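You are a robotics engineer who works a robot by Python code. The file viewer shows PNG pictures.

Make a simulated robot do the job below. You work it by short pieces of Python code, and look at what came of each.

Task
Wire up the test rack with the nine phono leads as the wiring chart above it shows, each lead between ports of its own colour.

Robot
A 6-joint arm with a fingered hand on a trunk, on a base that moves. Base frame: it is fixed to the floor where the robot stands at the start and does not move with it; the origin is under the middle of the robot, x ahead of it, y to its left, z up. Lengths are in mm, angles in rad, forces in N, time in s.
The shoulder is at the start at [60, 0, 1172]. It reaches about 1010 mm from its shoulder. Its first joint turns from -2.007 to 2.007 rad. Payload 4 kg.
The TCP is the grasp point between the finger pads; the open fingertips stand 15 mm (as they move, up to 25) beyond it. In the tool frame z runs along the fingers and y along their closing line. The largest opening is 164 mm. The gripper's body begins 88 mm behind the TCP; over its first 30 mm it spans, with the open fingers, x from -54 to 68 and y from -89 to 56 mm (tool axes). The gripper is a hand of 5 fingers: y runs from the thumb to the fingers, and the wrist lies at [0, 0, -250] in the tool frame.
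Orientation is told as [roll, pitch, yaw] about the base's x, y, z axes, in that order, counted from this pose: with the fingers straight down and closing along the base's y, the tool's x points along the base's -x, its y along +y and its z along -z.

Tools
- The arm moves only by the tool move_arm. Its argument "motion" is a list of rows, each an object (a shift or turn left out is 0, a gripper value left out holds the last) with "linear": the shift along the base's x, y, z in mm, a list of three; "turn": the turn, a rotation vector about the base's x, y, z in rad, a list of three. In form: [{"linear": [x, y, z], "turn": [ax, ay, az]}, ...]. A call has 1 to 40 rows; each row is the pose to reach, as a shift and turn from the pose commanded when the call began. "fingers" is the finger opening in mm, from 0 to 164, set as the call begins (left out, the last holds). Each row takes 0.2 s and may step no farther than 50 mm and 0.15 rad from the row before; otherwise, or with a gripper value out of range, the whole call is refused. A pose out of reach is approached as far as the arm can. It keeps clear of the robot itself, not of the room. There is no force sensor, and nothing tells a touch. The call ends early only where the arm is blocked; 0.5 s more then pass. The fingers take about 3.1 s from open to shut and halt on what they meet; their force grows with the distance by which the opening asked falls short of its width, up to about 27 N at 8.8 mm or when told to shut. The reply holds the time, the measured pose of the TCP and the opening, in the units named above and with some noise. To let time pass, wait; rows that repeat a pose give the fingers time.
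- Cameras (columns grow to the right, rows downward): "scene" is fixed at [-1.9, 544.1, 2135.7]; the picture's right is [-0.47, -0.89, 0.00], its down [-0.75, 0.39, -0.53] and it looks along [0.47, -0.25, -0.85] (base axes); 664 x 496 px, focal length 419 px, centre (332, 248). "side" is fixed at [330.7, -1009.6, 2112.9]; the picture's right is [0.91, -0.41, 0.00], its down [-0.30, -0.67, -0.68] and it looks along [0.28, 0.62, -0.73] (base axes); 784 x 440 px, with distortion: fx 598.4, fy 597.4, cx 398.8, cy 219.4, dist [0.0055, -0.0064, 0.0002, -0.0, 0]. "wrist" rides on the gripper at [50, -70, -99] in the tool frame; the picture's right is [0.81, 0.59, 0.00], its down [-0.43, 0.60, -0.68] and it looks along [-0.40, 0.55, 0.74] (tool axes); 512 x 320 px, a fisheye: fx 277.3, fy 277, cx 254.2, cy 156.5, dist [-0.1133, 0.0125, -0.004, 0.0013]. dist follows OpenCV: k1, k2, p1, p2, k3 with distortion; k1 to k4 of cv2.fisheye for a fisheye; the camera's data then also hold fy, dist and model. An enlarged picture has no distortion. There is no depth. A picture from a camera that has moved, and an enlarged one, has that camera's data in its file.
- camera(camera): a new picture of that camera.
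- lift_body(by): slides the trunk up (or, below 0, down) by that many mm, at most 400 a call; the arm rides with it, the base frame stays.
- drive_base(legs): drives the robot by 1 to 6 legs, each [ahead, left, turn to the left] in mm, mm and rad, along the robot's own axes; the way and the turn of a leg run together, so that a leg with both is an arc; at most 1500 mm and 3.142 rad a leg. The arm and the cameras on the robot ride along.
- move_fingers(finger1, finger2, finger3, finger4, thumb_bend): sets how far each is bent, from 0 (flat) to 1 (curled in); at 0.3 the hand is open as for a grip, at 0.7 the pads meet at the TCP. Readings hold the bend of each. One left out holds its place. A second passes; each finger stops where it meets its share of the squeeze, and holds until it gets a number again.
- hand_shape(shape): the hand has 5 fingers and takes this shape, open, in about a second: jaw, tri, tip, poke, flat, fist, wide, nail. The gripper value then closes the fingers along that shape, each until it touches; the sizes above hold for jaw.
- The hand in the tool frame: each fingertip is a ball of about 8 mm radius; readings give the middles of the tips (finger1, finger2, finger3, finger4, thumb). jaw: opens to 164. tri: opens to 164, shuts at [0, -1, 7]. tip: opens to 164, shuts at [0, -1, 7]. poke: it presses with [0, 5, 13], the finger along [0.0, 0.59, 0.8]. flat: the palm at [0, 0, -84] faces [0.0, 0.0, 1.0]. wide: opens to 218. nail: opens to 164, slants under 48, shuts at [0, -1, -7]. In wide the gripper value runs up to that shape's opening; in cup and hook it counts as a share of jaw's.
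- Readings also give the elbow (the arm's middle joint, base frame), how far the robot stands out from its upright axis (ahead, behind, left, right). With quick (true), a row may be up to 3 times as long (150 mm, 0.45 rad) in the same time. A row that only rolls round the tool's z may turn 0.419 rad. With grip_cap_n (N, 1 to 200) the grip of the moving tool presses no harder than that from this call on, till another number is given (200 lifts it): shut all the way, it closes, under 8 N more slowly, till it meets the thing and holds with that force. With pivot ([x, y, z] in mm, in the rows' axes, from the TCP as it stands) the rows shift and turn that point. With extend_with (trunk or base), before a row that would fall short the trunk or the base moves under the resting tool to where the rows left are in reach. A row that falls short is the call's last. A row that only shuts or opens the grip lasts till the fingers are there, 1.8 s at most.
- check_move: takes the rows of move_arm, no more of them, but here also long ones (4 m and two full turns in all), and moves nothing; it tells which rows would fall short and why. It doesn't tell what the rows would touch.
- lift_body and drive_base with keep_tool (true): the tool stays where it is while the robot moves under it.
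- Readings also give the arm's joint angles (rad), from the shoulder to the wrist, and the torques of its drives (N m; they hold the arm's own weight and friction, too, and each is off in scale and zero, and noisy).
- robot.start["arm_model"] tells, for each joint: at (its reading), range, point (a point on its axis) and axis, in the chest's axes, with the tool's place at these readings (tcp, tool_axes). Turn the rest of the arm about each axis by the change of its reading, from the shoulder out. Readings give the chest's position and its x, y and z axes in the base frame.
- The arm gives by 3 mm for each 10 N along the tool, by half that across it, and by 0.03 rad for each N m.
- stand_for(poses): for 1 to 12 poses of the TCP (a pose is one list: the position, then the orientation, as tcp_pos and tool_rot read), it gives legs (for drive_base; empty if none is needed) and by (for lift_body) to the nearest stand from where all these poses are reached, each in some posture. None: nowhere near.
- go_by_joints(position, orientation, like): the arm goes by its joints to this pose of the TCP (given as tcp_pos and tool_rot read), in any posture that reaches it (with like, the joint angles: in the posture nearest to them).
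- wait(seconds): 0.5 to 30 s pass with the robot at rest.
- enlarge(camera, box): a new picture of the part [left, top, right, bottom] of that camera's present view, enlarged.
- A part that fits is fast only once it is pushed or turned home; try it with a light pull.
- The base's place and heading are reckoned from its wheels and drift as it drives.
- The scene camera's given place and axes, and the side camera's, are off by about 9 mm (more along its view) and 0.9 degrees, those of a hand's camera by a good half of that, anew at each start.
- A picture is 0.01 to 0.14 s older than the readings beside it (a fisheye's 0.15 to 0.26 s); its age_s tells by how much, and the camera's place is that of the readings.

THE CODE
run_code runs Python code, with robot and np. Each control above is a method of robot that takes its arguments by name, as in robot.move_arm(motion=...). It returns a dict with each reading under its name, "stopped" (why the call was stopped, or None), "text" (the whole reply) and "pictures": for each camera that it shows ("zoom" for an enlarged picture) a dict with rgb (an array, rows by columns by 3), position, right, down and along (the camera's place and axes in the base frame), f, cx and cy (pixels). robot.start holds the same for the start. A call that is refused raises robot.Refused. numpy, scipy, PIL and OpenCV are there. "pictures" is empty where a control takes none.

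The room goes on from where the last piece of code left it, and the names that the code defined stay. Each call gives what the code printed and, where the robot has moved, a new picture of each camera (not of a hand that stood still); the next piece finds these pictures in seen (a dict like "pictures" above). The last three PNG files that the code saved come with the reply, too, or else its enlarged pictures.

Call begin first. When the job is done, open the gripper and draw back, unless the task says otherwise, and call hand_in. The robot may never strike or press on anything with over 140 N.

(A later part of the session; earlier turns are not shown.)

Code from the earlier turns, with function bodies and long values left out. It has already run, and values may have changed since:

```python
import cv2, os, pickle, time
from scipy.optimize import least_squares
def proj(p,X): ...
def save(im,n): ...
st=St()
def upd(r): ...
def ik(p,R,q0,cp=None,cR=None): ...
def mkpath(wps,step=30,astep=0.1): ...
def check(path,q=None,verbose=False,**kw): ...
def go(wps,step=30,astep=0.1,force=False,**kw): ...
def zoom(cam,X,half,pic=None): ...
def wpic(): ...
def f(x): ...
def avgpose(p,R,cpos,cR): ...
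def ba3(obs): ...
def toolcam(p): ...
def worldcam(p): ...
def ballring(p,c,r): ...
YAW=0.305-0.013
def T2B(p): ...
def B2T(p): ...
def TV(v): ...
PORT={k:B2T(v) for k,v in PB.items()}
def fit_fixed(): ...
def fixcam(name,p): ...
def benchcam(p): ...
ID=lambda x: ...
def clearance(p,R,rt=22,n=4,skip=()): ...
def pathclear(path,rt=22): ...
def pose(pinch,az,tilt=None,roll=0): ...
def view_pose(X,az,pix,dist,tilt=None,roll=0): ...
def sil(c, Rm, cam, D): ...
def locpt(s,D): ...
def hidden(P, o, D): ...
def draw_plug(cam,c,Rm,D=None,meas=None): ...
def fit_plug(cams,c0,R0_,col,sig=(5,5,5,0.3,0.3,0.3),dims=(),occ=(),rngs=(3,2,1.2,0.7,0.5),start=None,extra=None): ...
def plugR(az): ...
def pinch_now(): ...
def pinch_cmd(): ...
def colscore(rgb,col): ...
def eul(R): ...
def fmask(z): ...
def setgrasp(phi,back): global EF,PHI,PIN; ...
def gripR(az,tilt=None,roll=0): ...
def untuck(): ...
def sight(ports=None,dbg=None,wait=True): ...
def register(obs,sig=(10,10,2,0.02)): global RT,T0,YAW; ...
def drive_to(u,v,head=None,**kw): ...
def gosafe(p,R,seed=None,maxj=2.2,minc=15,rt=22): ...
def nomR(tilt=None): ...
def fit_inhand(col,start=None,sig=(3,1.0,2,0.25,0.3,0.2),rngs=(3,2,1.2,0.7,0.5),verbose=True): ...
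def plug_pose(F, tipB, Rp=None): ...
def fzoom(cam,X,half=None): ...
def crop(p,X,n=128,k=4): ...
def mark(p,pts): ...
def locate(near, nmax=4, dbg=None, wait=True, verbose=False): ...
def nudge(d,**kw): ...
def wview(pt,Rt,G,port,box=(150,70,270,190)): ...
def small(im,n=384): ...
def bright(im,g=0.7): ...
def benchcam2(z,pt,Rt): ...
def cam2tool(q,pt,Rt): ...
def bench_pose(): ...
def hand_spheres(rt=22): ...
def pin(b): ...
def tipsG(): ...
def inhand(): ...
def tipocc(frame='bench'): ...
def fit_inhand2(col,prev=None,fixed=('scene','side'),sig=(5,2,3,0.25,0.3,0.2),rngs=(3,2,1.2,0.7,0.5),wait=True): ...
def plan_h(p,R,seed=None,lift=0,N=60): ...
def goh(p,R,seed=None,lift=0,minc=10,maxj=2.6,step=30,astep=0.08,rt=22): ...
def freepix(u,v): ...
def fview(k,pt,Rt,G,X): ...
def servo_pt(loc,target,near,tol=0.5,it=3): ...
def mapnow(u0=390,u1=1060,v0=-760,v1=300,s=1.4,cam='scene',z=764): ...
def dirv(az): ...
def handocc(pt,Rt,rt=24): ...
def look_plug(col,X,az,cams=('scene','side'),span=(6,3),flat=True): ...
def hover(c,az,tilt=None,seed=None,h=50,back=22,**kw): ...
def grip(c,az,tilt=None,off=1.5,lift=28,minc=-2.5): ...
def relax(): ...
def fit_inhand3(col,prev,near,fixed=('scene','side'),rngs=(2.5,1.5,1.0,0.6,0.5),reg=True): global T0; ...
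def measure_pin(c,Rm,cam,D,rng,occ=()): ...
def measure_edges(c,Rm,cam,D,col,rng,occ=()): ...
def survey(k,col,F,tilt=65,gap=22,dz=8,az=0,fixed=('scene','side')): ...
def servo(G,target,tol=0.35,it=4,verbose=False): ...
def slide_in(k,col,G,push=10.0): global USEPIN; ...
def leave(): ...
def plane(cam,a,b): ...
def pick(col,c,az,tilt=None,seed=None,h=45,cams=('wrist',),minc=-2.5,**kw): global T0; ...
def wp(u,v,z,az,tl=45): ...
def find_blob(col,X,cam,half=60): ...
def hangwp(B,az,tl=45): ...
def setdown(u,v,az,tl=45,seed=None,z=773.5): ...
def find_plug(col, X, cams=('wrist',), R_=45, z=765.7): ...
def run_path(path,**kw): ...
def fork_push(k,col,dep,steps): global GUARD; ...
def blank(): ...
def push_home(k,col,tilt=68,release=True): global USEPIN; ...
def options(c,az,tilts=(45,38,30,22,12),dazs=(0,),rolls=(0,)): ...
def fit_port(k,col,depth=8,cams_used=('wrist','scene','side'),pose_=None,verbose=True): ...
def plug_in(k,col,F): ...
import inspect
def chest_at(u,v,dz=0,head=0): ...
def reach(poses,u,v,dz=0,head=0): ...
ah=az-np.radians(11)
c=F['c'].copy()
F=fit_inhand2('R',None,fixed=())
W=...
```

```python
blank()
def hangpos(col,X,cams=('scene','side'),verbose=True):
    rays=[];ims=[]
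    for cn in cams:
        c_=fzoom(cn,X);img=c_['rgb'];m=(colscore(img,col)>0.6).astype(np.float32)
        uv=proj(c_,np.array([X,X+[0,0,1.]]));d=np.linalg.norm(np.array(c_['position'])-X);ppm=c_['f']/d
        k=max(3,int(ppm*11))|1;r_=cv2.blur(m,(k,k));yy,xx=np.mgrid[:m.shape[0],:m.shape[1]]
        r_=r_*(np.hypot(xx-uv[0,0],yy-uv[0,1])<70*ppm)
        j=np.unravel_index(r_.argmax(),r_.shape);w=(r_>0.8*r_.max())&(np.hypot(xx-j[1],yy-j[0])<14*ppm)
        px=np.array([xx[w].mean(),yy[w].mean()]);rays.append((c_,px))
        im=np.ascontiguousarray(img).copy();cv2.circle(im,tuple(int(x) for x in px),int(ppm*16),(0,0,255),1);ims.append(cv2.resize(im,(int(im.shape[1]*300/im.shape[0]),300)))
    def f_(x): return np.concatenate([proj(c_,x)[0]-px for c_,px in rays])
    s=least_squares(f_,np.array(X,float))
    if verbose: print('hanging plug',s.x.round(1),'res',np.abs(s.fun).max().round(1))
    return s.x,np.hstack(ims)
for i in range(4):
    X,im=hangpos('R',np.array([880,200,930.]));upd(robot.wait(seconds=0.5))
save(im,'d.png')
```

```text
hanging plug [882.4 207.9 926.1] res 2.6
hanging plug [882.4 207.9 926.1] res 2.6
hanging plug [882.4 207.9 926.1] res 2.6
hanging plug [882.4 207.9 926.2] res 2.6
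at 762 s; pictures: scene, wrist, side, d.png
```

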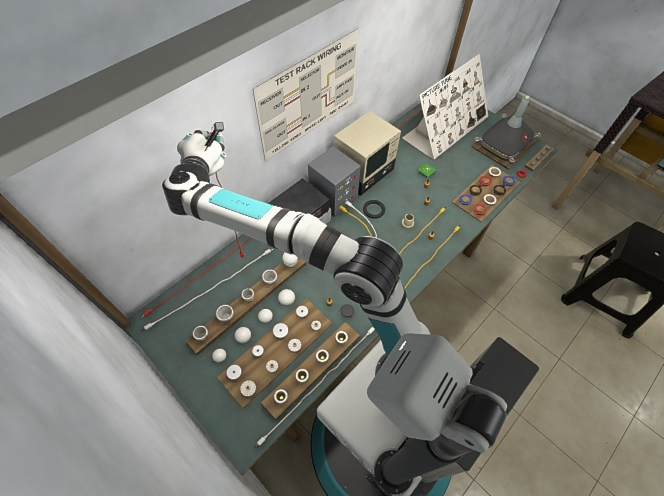

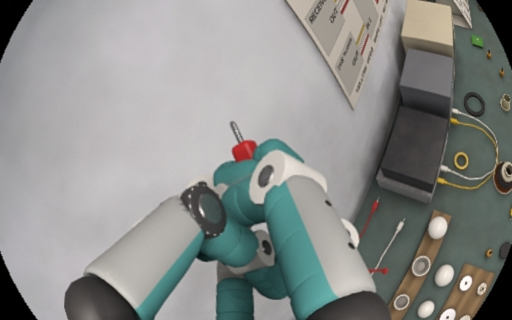

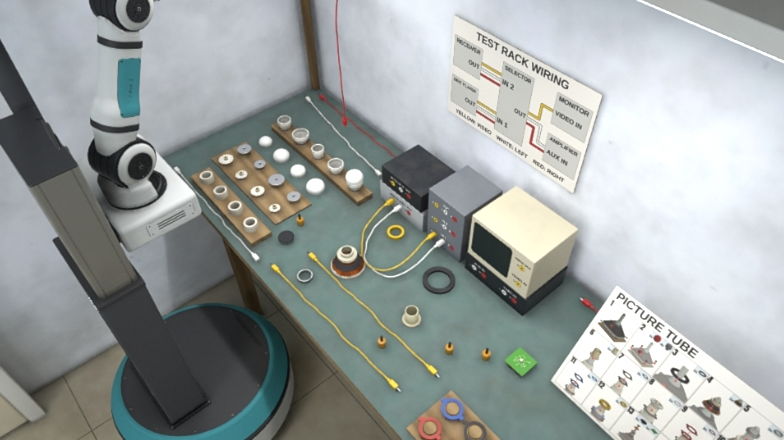

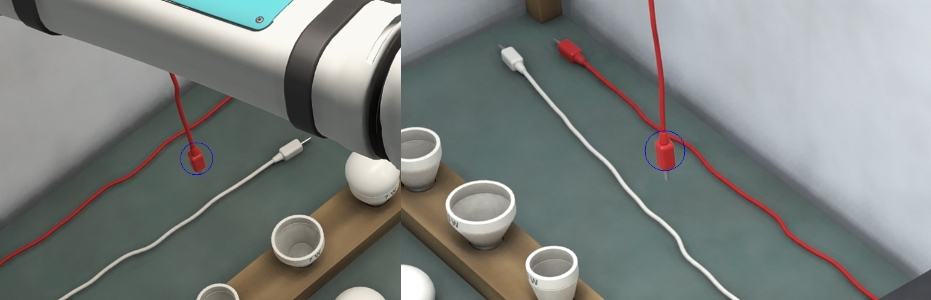

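```python
blank()
def laypath(tip,azs=(-55,-62,-70,-76,-80,-84,-86,-86),tls=(72,68,62,57,52,47,45,45),u1=None):
    hs=(503,480,440,400,360,300,200,100);ds=(40,120,195,240,285,345,420,476);W=[]
    u1=tip[0] if u1 is None else u1
    for h,d,a,t in zip(hs,ds,azs,tls):
        W.append(wp(tip[0]+(u1-tip[0])*d/476+45*np.cos(np.radians(a)),tip[1]-d,760+h,a,t))
    return W
L=laypath((712,85))
W0=[wp(850,150,1400,-45,75),wp(738,48,1390,-55,72),wp(738,48,1290,-55,72)]
print(check(mkpath(W0)),check(mkpath(W0+L)),pathclear(mkpath(W0+L),18))
q=st.q
for p,R in W0+L:
    q,e,m=ik(p,R,q);print(q,round(m,2))
```

```text
(array([-0.13, -0.11,  0.  ,  2.13, -1.46,  1.03, -1.22]), np.float64(2.3481365610253505e-15), np.float64(0.13596486634775515), np.float64(0.09820711352575784)) (array([ 0.72,  1.03,  0.  ,  1.36, -1.32,  0.55, -1.23]), np.float64(3.012893187899476e-15), np.float64(0.13596486634775515), np.float64(0.09820711352575784)) [('sleeve', 72.3), ('ringB', 83.7), ('sel', 87.6)]
[-0.27  0.08  0.    1.67 -1.37  1.05 -1.5 ] 0.36
[-0.13 -0.18  0.    1.94 -1.32  1.08 -1.51] 0.14
[-0.13 -0.11  0.    2.13 -1.46  1.03 -1.22] 0.2
[-0.13 -0.08  0.    2.18 -1.51  1.02 -1.14] 0.23
[ 0.06 -0.02  0.    2.13 -1.47  0.93 -1.17] 0.29
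[ 0.23  0.1   0.    2.03 -1.38  0.87 -1.22] 0.41
[ 0.32  0.21  0.    1.95 -1.29  0.84 -1.25] 0.53
[ 0.42  0.32  0.    1.86 -1.2   0.78 -1.31] 0.63
[ 0.54  0.49  0.    1.74 -1.13  0.71 -1.37] 0.7
[ 0.65  0.76  0.    1.56 -1.21  0.61 -1.31] 0.8
[ 0.72  1.03  0.    1.36 -1.32  0.55 -1.23] 0.87
at 762 s; pictures: d.png
```

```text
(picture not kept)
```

```python
blank()
L=laypath((712,85),azs=(-72,-80,-86,-88,-88,-88,-88,-86),tls=(68,65,60,56,52,47,45,45))
W0=[wp(850,150,1400,-45,75),wp(730,45,1385,-68,70),wp(726,43,1290,-72,68)]
print(check(mkpath(W0+L)))
go(W0[:2],step=20,astep=0.06);go(W0[2:],step=15);upd(robot.wait(seconds=1.5))
X,im=hangpos('R',np.array([712,85,815.]));save(im,'d.png');print(tipsG())
```

```text
(array([ 0.72,  1.03,  0.  ,  1.36, -1.32,  0.55, -1.23]), np.float64(2.5154878472838053e-15), np.float64(0.09268054451490237), np.float64(0.09820711352575784))
hanging plug [724.7  96.  818.4] res 0.2
[-12.1 -12.4   9.6  11.  -11.9   7.3]
at 768 s; pictures: scene, wrist, side, d.png
```

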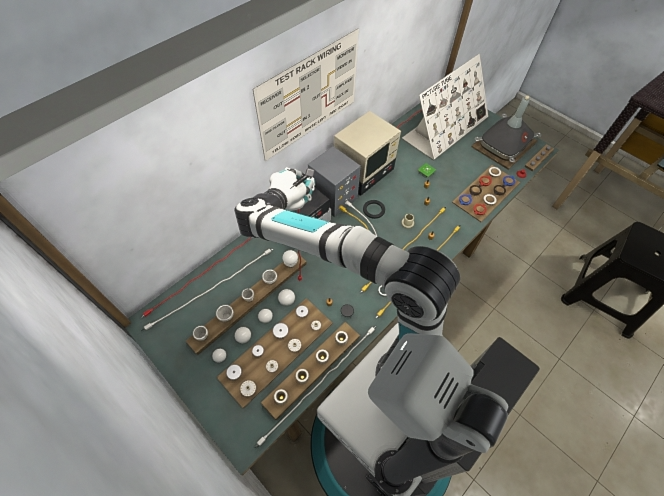

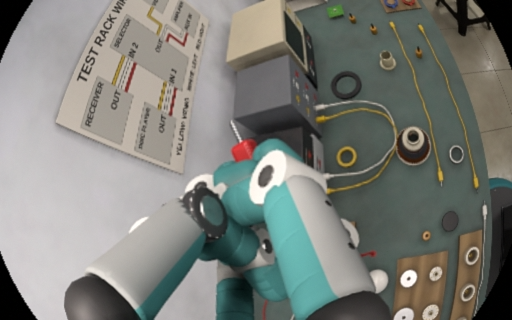

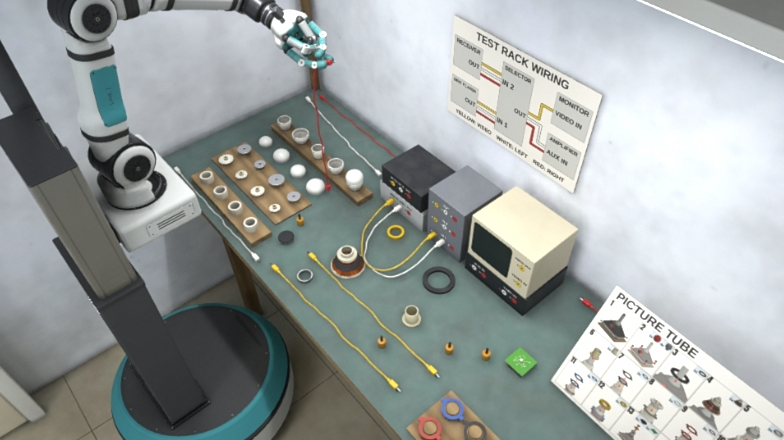

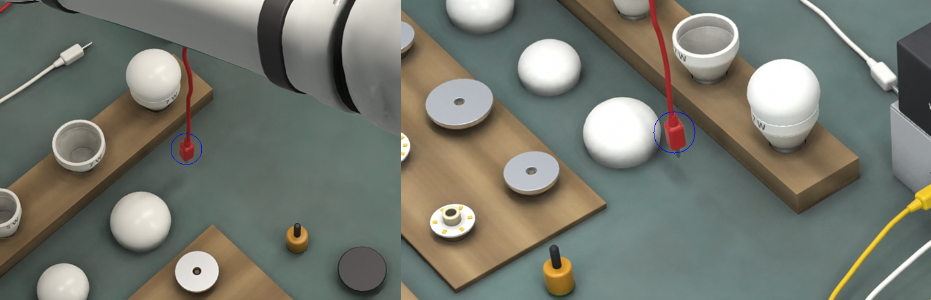

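```python
blank()
L=laypath((703,72),azs=(-72,-80,-86,-88,-88,-88,-88,-86),tls=(68,65,60,56,52,47,45,45),u1=716)
go([wp(716,32,1275,-72,68)],step=8);go(L[:3],step=12);go(L[3:5],step=18)
print(tipsG())
save(mapnow(560,900,-500,200,2),'d.png')
```

```text
[-12.1 -12.4   9.6  11.  -11.9   7.3]
at 779 s; pictures: scene, wrist, side, d.png
```

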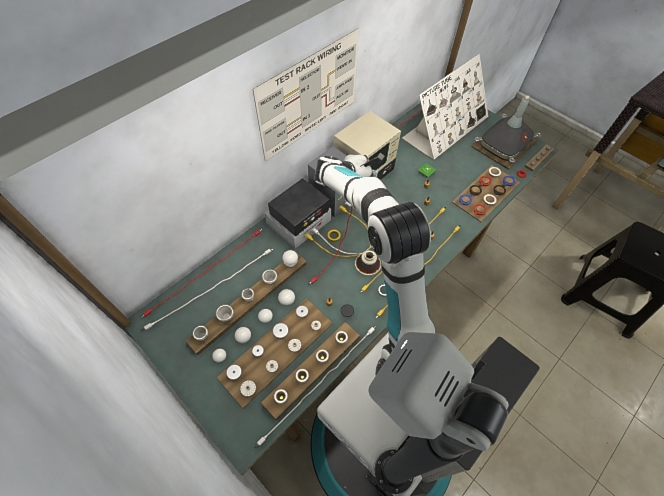

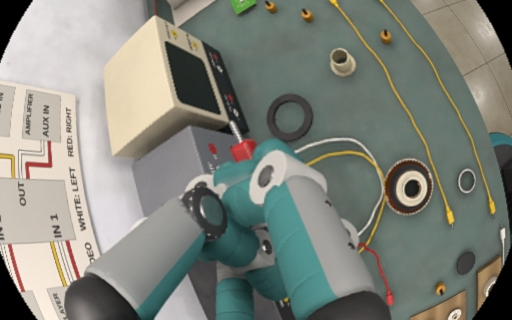

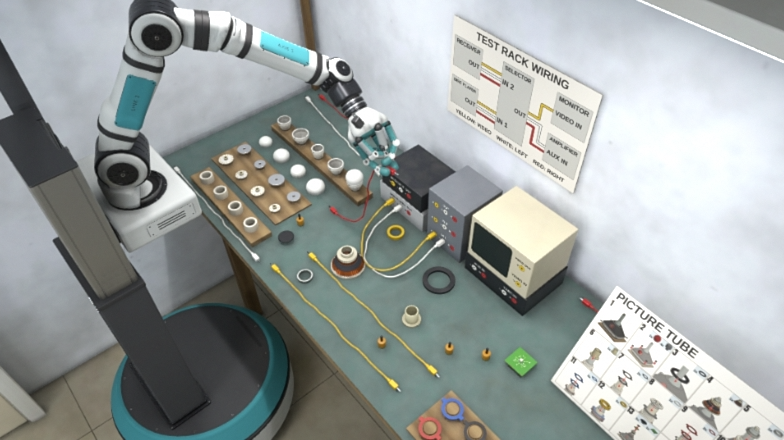

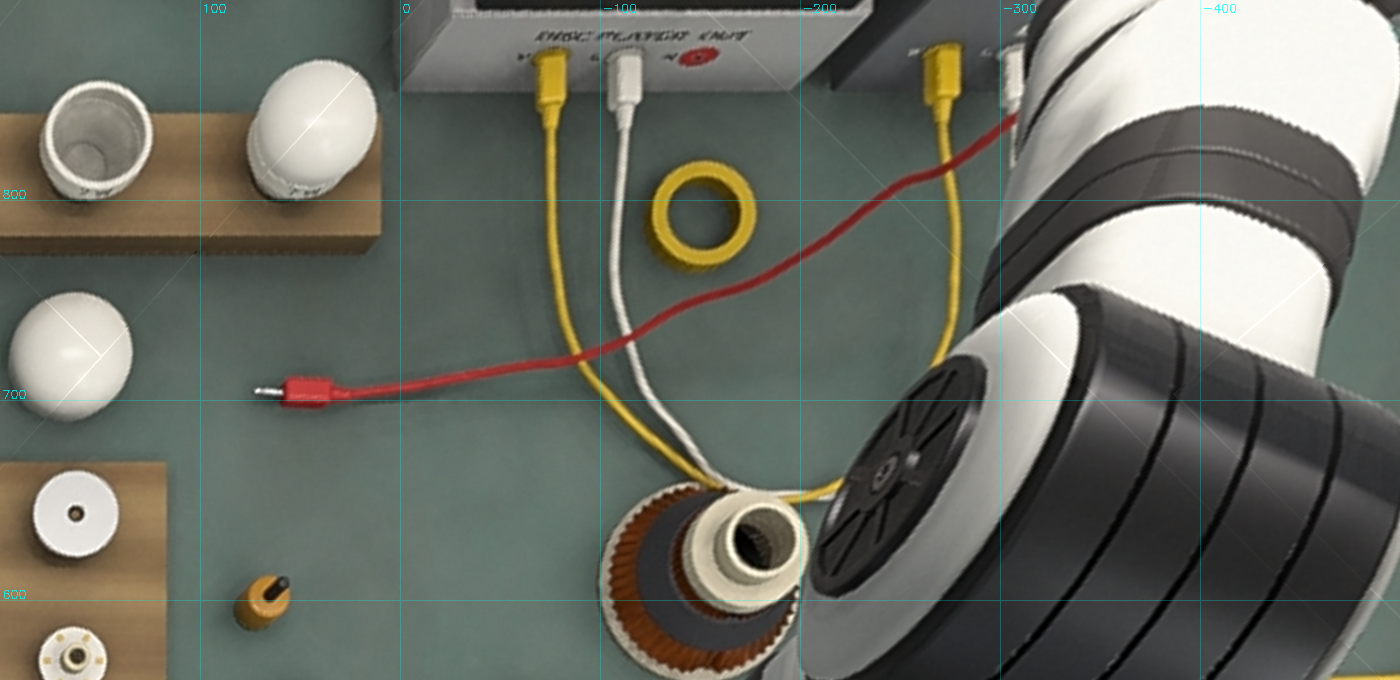

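```python
blank()
def can_drive(u,v,n=12):
    b=B2T([*st.base[:2],0]);q=st.q.copy();mm=9;ee=0
    for t in np.linspace(0,1,n)[1:]:
        cp,cR=chest_at(b[0]+(u-b[0])*t,b[1]+(v-b[1])*t,0,st.base[2]-YAW);q,e,m=ik(st.cmdp,st.cmdR,q,cp,cR);mm=min(mm,m);ee=max(ee,e)
    return q,round(float(mm),2),round(float(ee),4)
go([L[5],wp(722,-335,960,-84,47)],step=18)
print(can_drive(70,-170))
q,mm,ee=can_drive(70,-170)
if mm>0.05 and ee<0.01:
    r=drive_to(70,-170,keep_tool=True);print(r['stopped'],st.q,pinch_now(),tipsG())
```

```text
(array([ 0.01,  0.72,  0.  ,  1.65, -1.04,  1.01, -0.97]), 0.41, 0.0)
base [  71.14 -175.93   -0.05] 0.023
None [ 0.01  0.72  0.    1.64 -1.04  1.01 -0.97] [ 724.59 -339.09  960.17] [-11.9 -12.8   8.8  11.  -11.9   7.3]
at 790 s; pictures: scene, wrist, side, d.png
```

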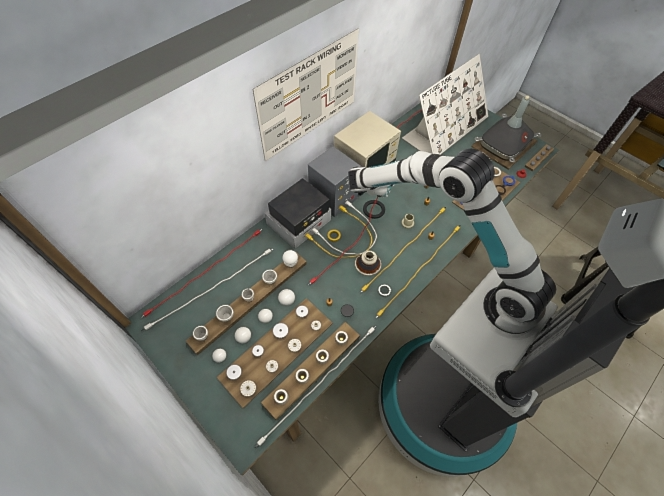

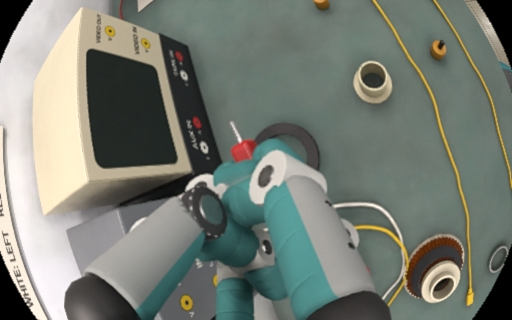

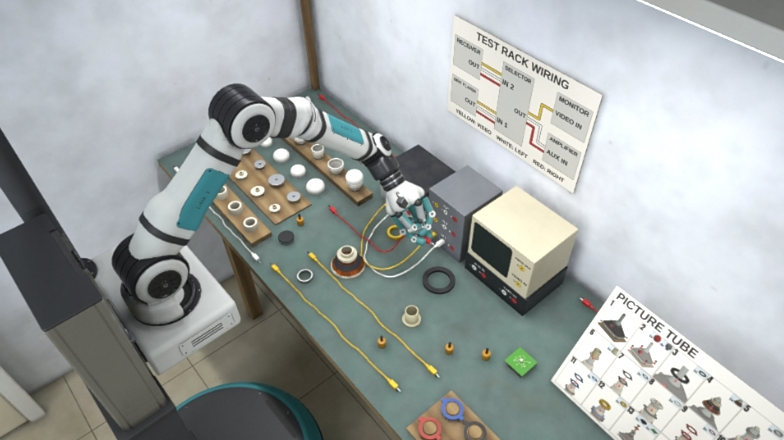

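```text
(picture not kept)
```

```python
blank()
go([wp(740,-335,925,-52,50)],step=15,astep=0.07)
q,mm,ee=can_drive(52,-535);print(q,mm,ee)
assert mm>0.05 and ee<0.01
r=drive_to(52,-535,keep_tool=True);print(r['stopped'],st.q,pinch_now(),tipsG())
go([wp(765,-325,870,-22,52),wp(785,-322,838,0,60)],step=15,astep=0.07)
pt,Rt,n=locate(PORT['in1R'],verbose=True)
F=fit_inhand2('R',None,fixed=());save(F['img'],'d.png')
```

```text
[-0.57  0.9   0.    1.45 -1.07  1.06 -0.95] 0.36 0.0
base [  47.33 -532.87   -0.05] 0.016
None [-0.56  0.9   0.    1.46 -1.08  1.05 -0.95] [ 737.81 -340.29  924.35] [-11.9 -12.8   8.8  11.  -11.9   7.3]
locate ['in1R', 'in2R', 'in2L', 'auxL'] [-1.23 -1.64  0.65  0.87  0.51 -3.13] res 0.02
 wrist only: tip [33.25 -0.47  0.37] [ 0.36 -3.51  1.86] 35 34
in hand: centre-mid [ 3.52 -1.08 -4.09] tip [33.25 -0.47  0.37] yaw,pitch(down+),roll [ 0.36 -3.51  1.86] n [35] 34
at 806 s; pictures: scene, wrist, side, d.png
```

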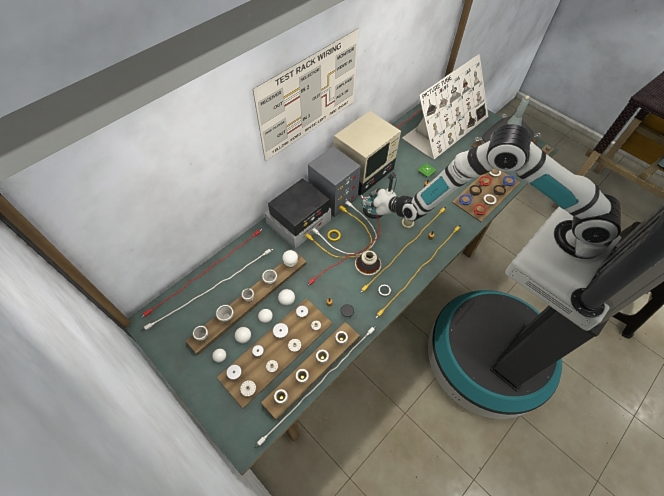

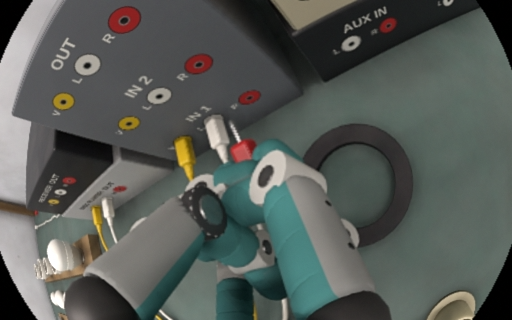

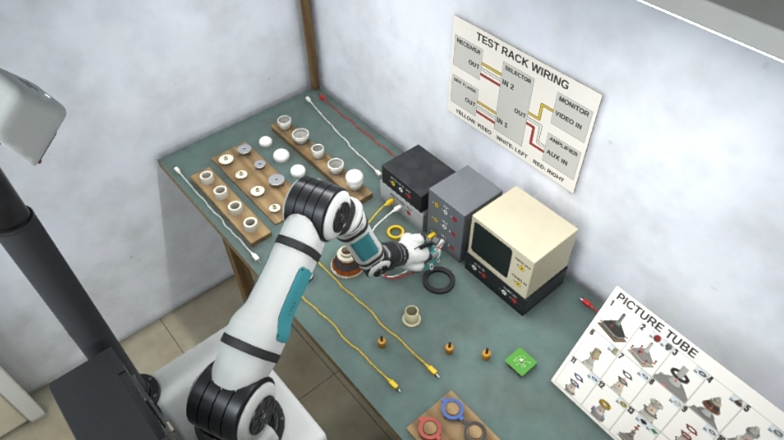

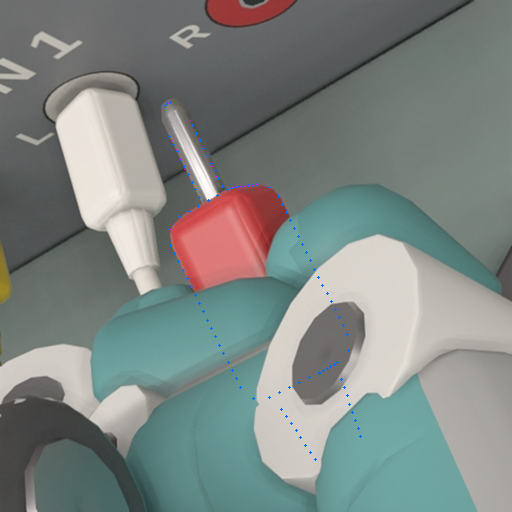

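```python
blank()
F=survey('in1R','R',F,dz=15);save(F['img'],'d.png')
```

```text
ports 4 drift [-0.72 -2.46  1.02] | centre-mid [ 3.26 -0.82 -5.16] tip [32.95 -0.12 -0.08] ypr [ 0.57 -4.91 -3.11] n [34, 30, 33] 65
at 808 s; pictures: scene, wrist, side, d.png
```

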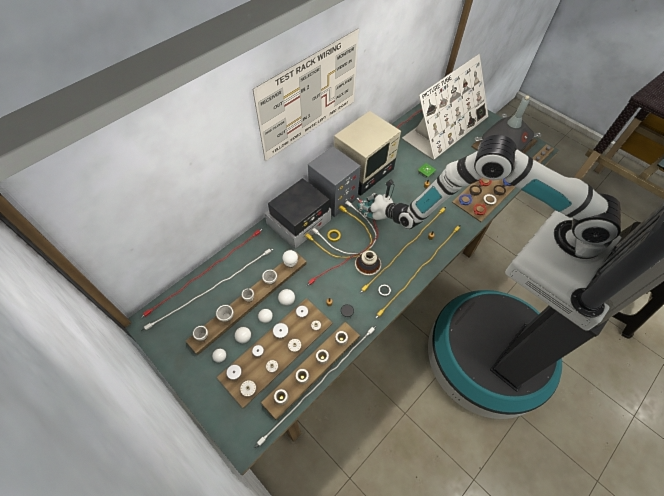

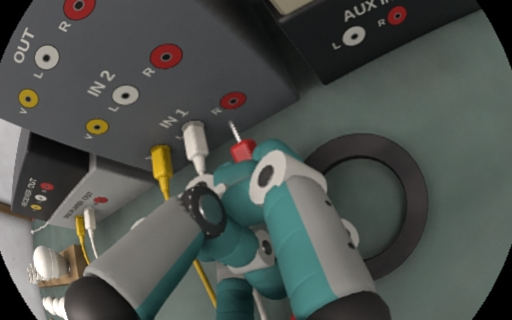

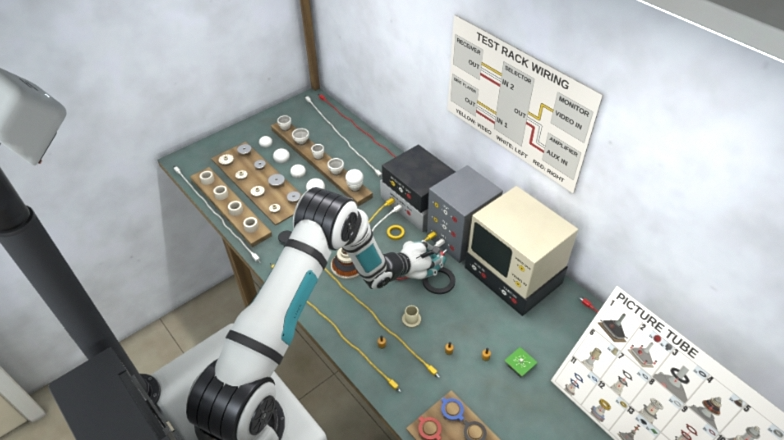

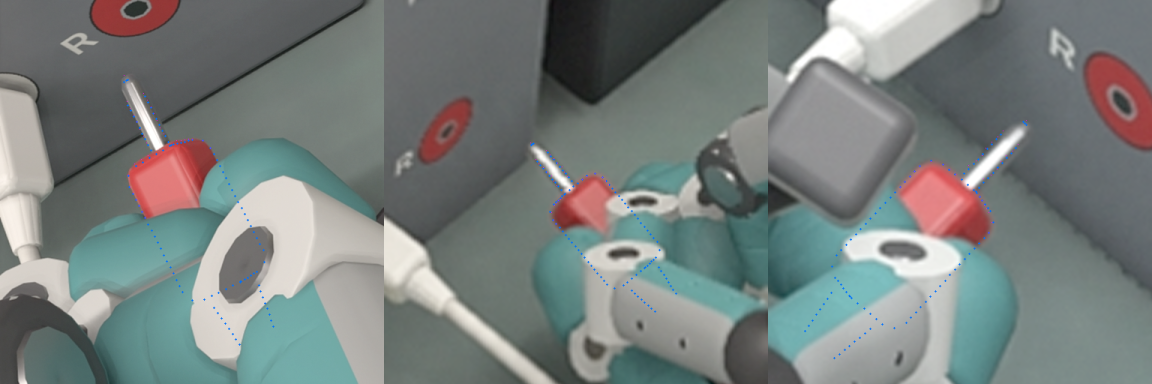

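```python
blank()
Fq=plug_in('in1R','R',F)
```

```text
servo ports 4 err [-0.13  0.16 -0.01]
tip shift in picture [ 0.1  -0.19 -0.06] 29
in1R depth 7.9 ypr [-4.  0.  2.] 15 / 17
hand-model tip [8.4  1.01 0.25] [-12.2 -14.8   8.6  11.3 -12.7   8. ]
in1R depth 7.3 ypr [ 0. -1. -2.] 50 / 53
in1R depth 9.2 ypr [ 3. -0. -8.] 40 / 40
  pushed 8 fork [-36.6   -0.71  -0.96] [ -9.7 -14.8   8.1   9.8 -14.2   7.6] j1,j6 [2.61 2.47]
in1R depth 14.0 ypr [ 1. -0. -2.] 35 / 37
  pushed 11 fork [-33.3    0.03  -1.01] [ -9.9 -12.1   7.6   8.5 -13.2   7.6] j1,j6 [3.51 2.78]
in1R depth 14.1 ypr [ 1. -0. -2.] 54 / 56
HOME in1R
at 833 s; pictures: scene, wrist, side, d.png
```

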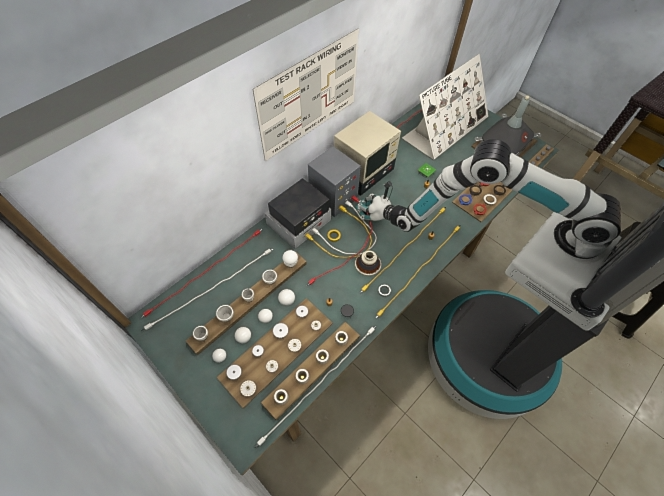

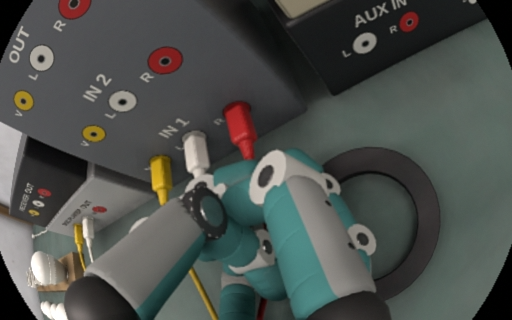

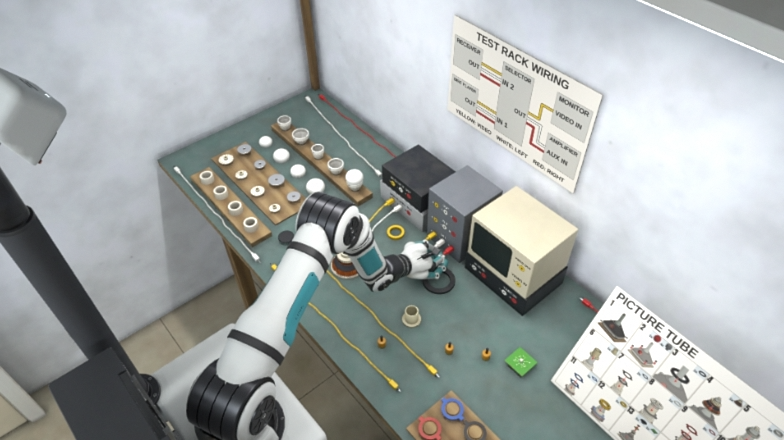

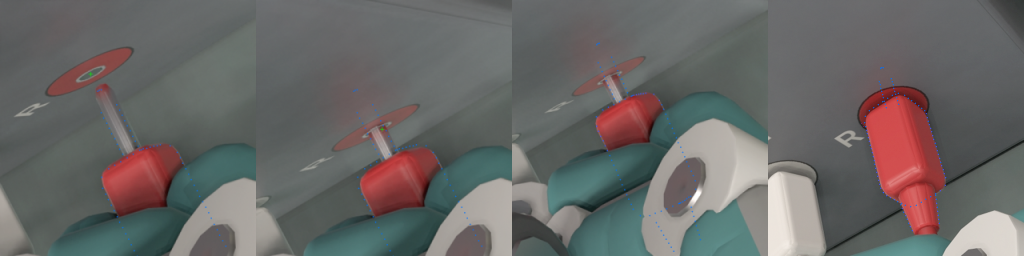

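```python
blank()
leave();go([wp(720,-340,920,-5,55)],step=25)
r=drive_to(52,-335)
F=find_plug('R',(704,47),cams=('side','scene'),R_=45);save(F['img'],'d.png')
options(F['c'],F['az'],tilts=(45,))
```

```text
base [  52.37 -334.78    0.67] 0.022
coarse 0.96 [703.   54.  765.7] 90
plug [703.87  56.82 765.72] ypr [90.46 -1.02 -1.33] [2, 83] 67
45 0 0 [('cupboard', 26.7), ('bulb', 29.3)] [(array([-0.33,  1.22,  1.24,  1.2 ,  0.8 ,  0.97]), 0.62)]
at 838 s; pictures: scene, wrist, side, d.png
```

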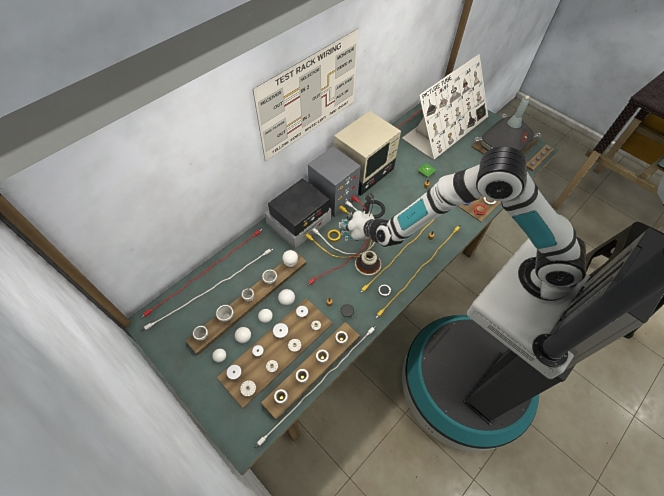

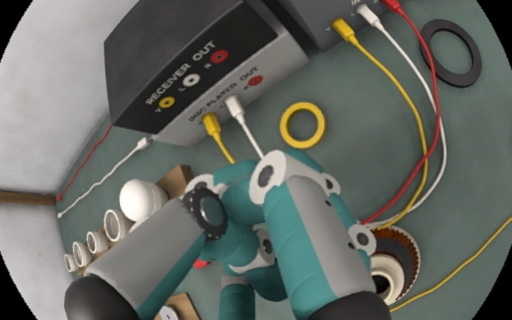

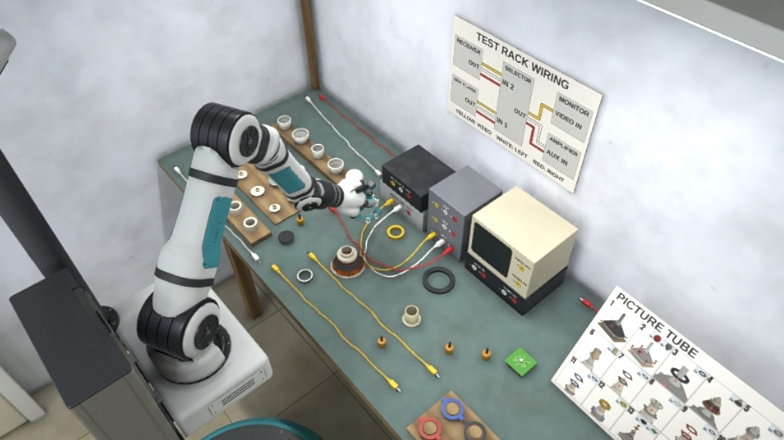

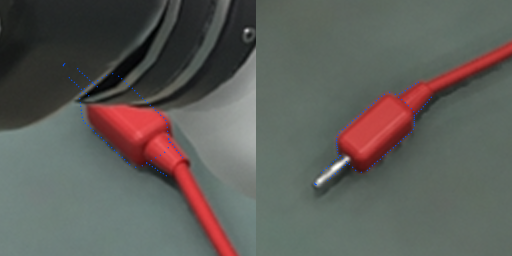

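```python
blank()
print(st.q)
c=F['c'].copy();c[2]=765.7;az=F['az']
goh(*wp(704,10,870,np.degrees(az)),seed=[-0.3,1.1,0,1.3,-1.9,-0.8,-2.2]);print(st.q)
F=pick('R',c,az)
```

```text
[-0.45  0.66  0.    2.02 -2.28  0.6  -0.42]
[-0.26  0.97  0.    1.44 -2.02 -0.86 -2.12]
plug [701.38  57.4  765.71] ypr [92.4   1.73 -1.77] [65] 61
tips [-10.3 -15.9   9.1  11.5 -15.5   8.4] -> [-11.3 -17.4   9.4  11.5 -15.5   8.4] gap 22.9
 wrist only: tip [32.69 -5.54 -0.35] [-6.86 -1.3   7.77] 39 39
in hand: centre-mid [ 5.4  -2.41 -0.33] tip [32.69 -5.54 -0.35] yaw,pitch(down+),roll [-6.86 -1.3   7.77] n [39] 39
at 856 s; pictures: scene, wrist, side, d.png
```

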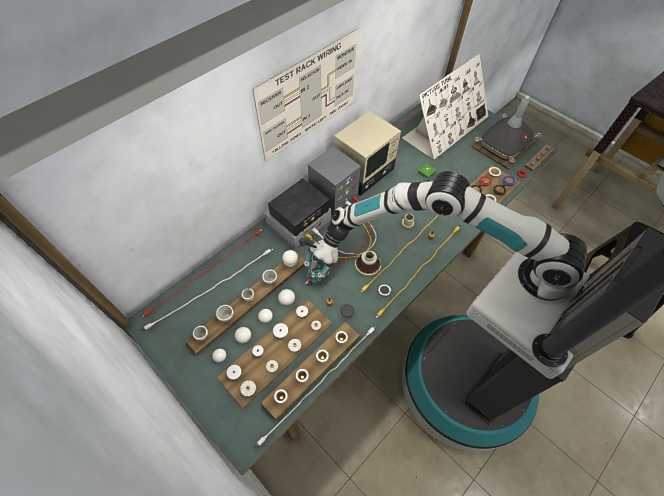

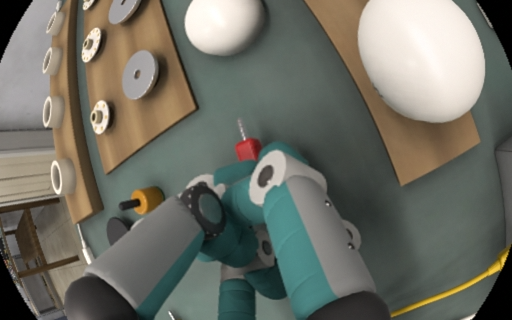

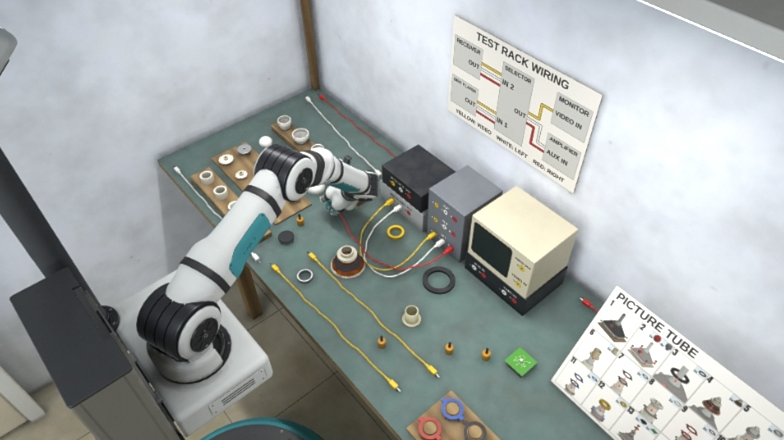

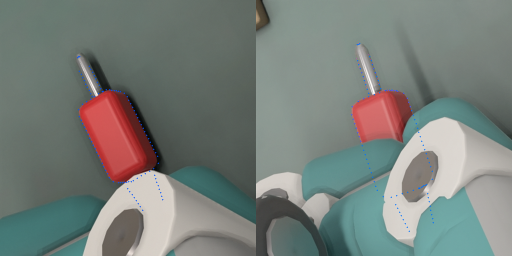

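```python
blank()
go([wp(715,20,850,75)],step=15,astep=0.07)
goh(*wp(765,-110,862,10,55),seed=[-0.45,1,0,1.6,-2.3,0.6,-0.5],step=15,astep=0.06);print(st.q,tipsG())
go([wp(785,-133,835,0,60)],step=15,astep=0.07)
F=fit_inhand2('R',None,fixed=())
F=survey('discR','R',F,dz=15);save(F['img'],'d.png')
```

```text
[-0.37  0.84  0.    1.88 -2.81  0.56 -0.16] [-11.3 -17.4   9.4  11.5 -15.5   8.4]
 wrist only: tip [33.2  -4.3  -1.47] [-5.53 -1.57  5.64] 38 34
in hand: centre-mid [ 5.85 -1.75 -1.56] tip [33.2  -4.3  -1.47] yaw,pitch(down+),roll [-5.53 -1.57  5.64] n [38] 34
ports 4 drift [ 1.28 -1.07 -0.05] | centre-mid [ 6.18 -0.34 -4.76] tip [33.58 -2.32 -6.47] ypr [-4.24  2.48 -1.73] n [36, 35, 37] 74
at 868 s; pictures: scene, wrist, side, d.png
```

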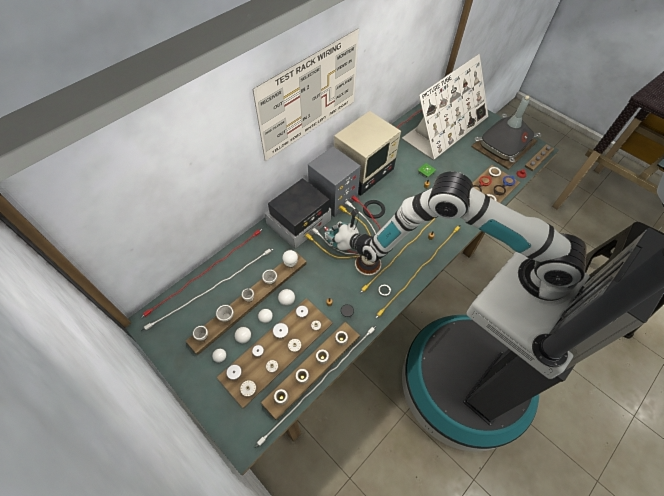

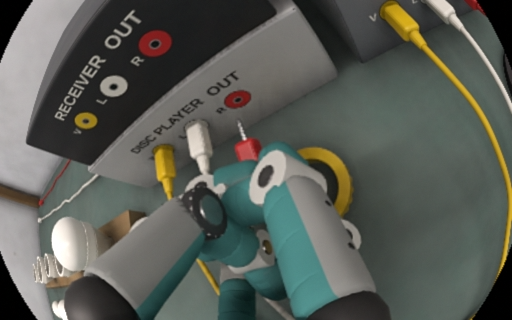

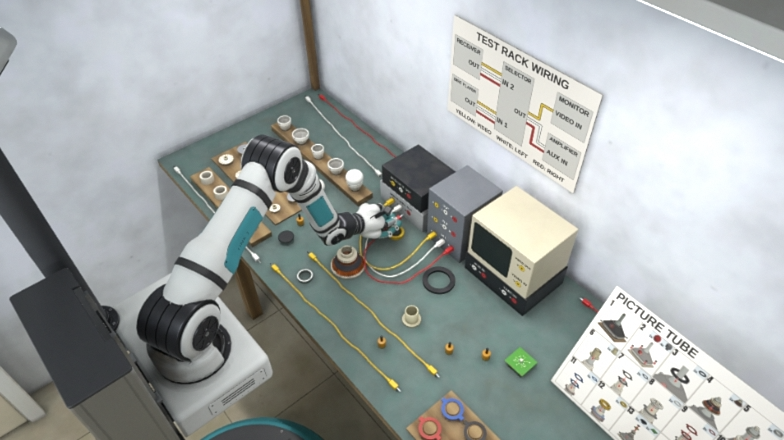

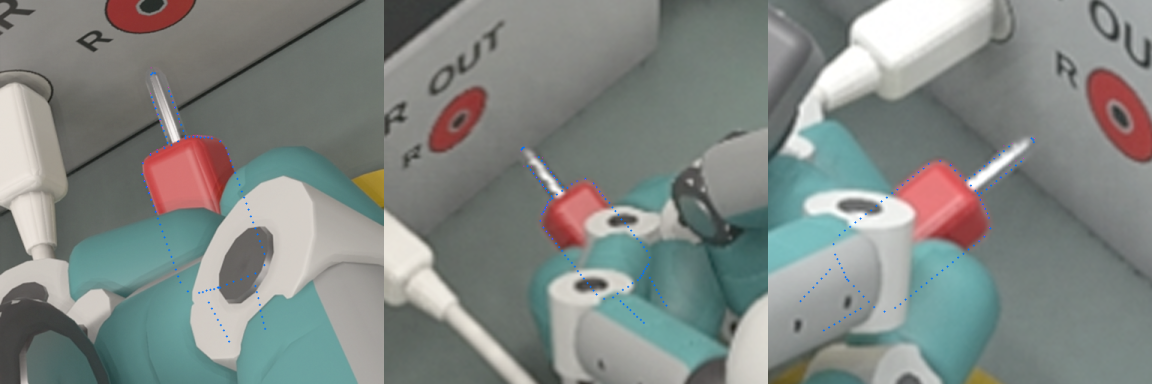

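```python
blank()
q,e,m,mj=check(mkpath([plug_pose(F,PORT['discR']+[-12,0,0]),plug_pose(F,PORT['discR']+[10,0,0])]));print(q,e,m,mj)
assert m>0.1
Fq=plug_in('discR','R',F)
```

```text
[-0.31  1.06  0.    1.54 -2.51  0.33 -0.43] 2.8319965207555297e-15 0.23071702883896217 0.11958673159253413
servo ports 4 err [ 0.15 -0.32  0.19]
tip shift in picture [0.25 0.22 0.18] 33
discR depth 4.0 ypr [ 1. -0.  2.] 11 / 11
hand-model tip [ 9.79 -0.23  0.36] [-11.3 -17.4   9.4  12.2 -16.9  10. ]
Traceback (most recent call last):
  File "code123", line 5, in <module>
    Fq=plug_in('discR','R',F)
  File "code95", line 23, in plug_in
    assert Fq['depth']>5,'not in'
           ^^^^^^^^^^^^^
AssertionError: not in
at 876 s; pictures: scene, wrist, side, d.png
```

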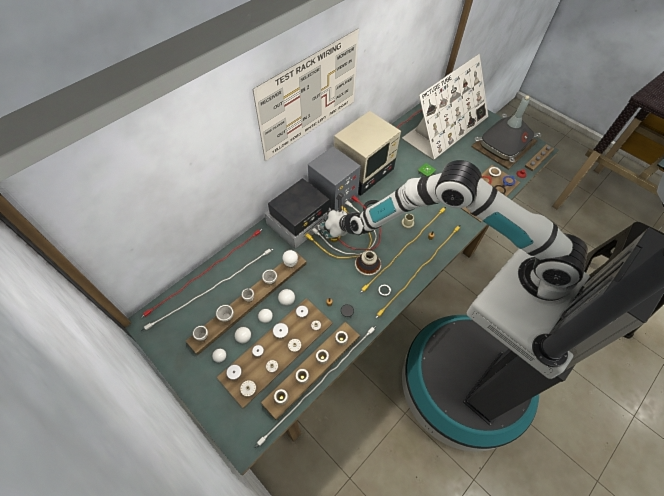

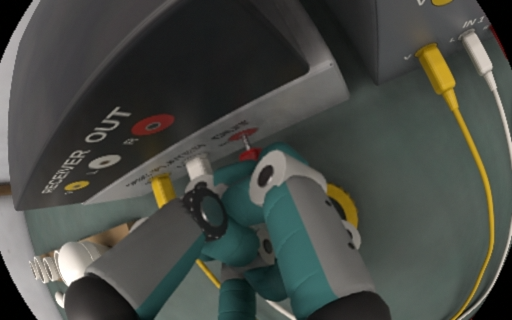

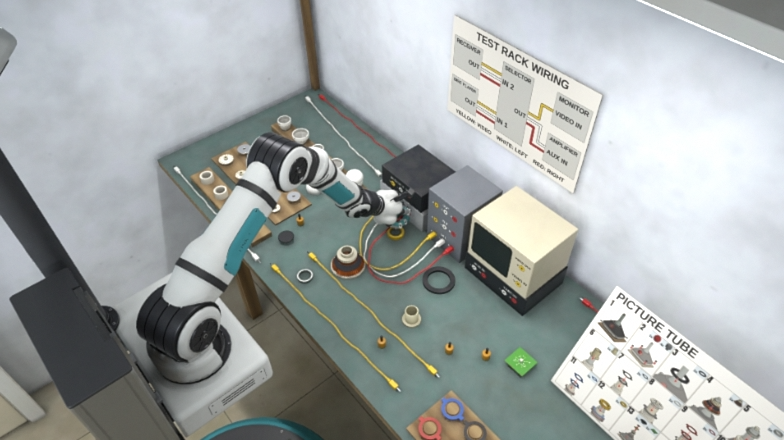

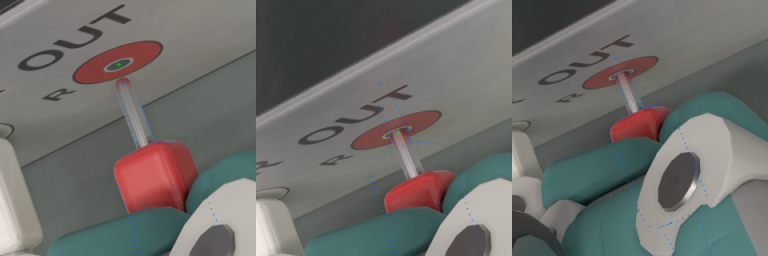

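```python
blank()
Fq=fit_port('discR','R',3)
print(Fq['c'],Fq['c']+Fq['R']@[25.4,0,0]-PORT['discR'])
pt,Rt,n=locate(PORT['discR'])
z1=zoom('wrist',PORT['discR']+[-6,0,0],24,benchcam2(wpic(),pt,Rt))['rgb']
save(np.hstack([cv2.resize(Fq['img'],(1152,384)),small(bright(z1),384)]),'d.png')
```

```text
discR depth 3.9 ypr [ 2. -0. -0.] 24 / 31
[ 833.44 -134.42  795.1 ] [3.93 0.15 0.04]
at 877 s; pictures: scene, wrist, side, d.png
```

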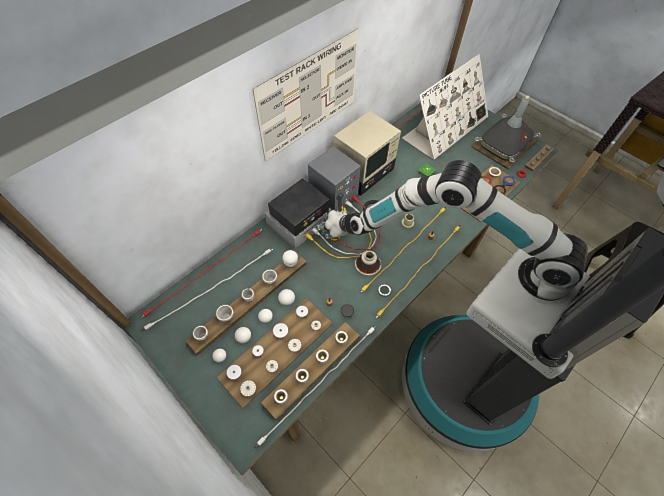

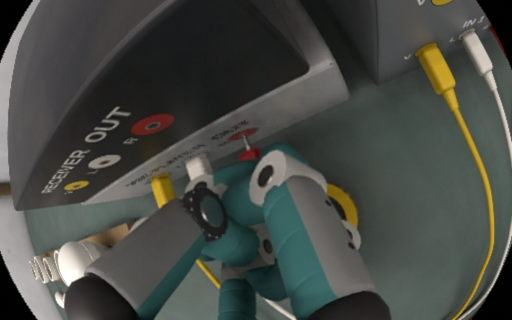

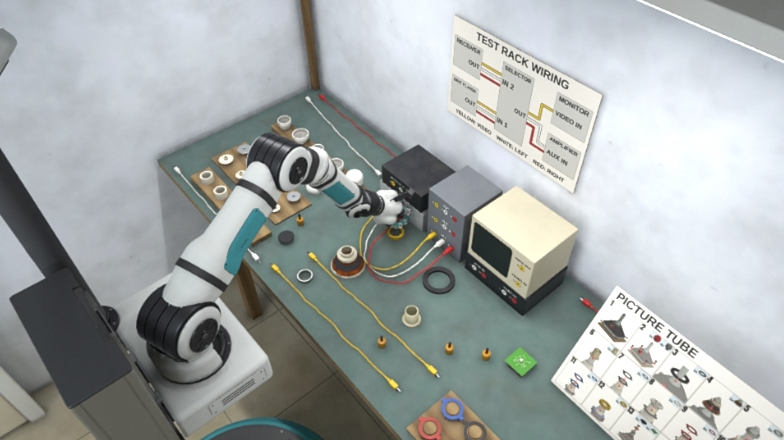

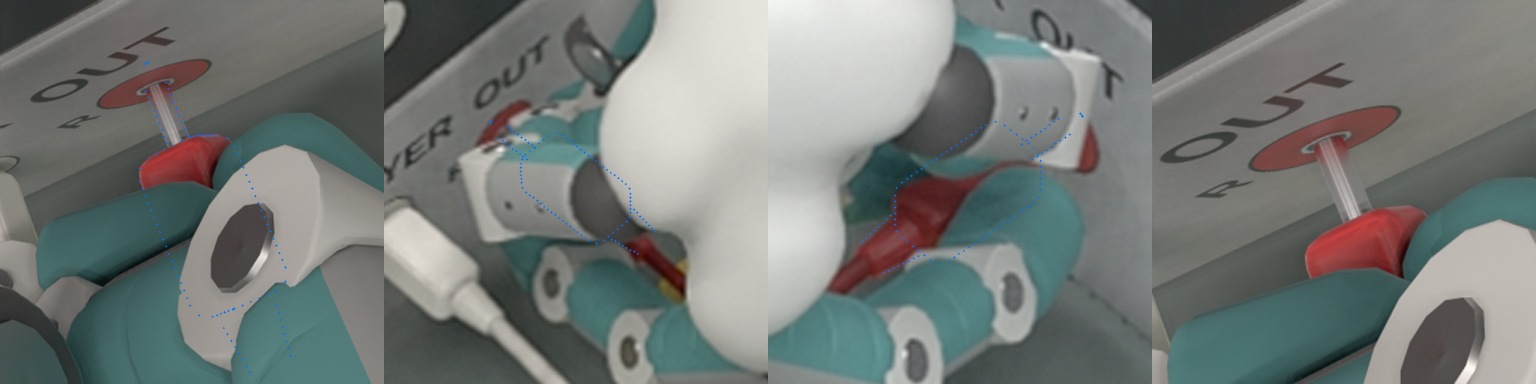

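```python
blank()
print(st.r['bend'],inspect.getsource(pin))
pin(0.68);print(tipsG())
nudge([1.5,0.6,0],step=2);nudge([1.5,-0.2,-0.6],step=2);nudge([1.0,-0.2,0.6],step=2)
USEPIN=False
Fq=fit_port('discR','R',6,('wrist',));USEPIN=True;print(tipsG())
save(Fq['img'],'d.png')
```

```text
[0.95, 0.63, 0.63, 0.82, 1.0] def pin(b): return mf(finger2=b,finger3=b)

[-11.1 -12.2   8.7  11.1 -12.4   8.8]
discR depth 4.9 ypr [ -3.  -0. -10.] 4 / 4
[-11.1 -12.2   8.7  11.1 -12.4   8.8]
at 879 s; pictures: scene, wrist, side, d.png
```

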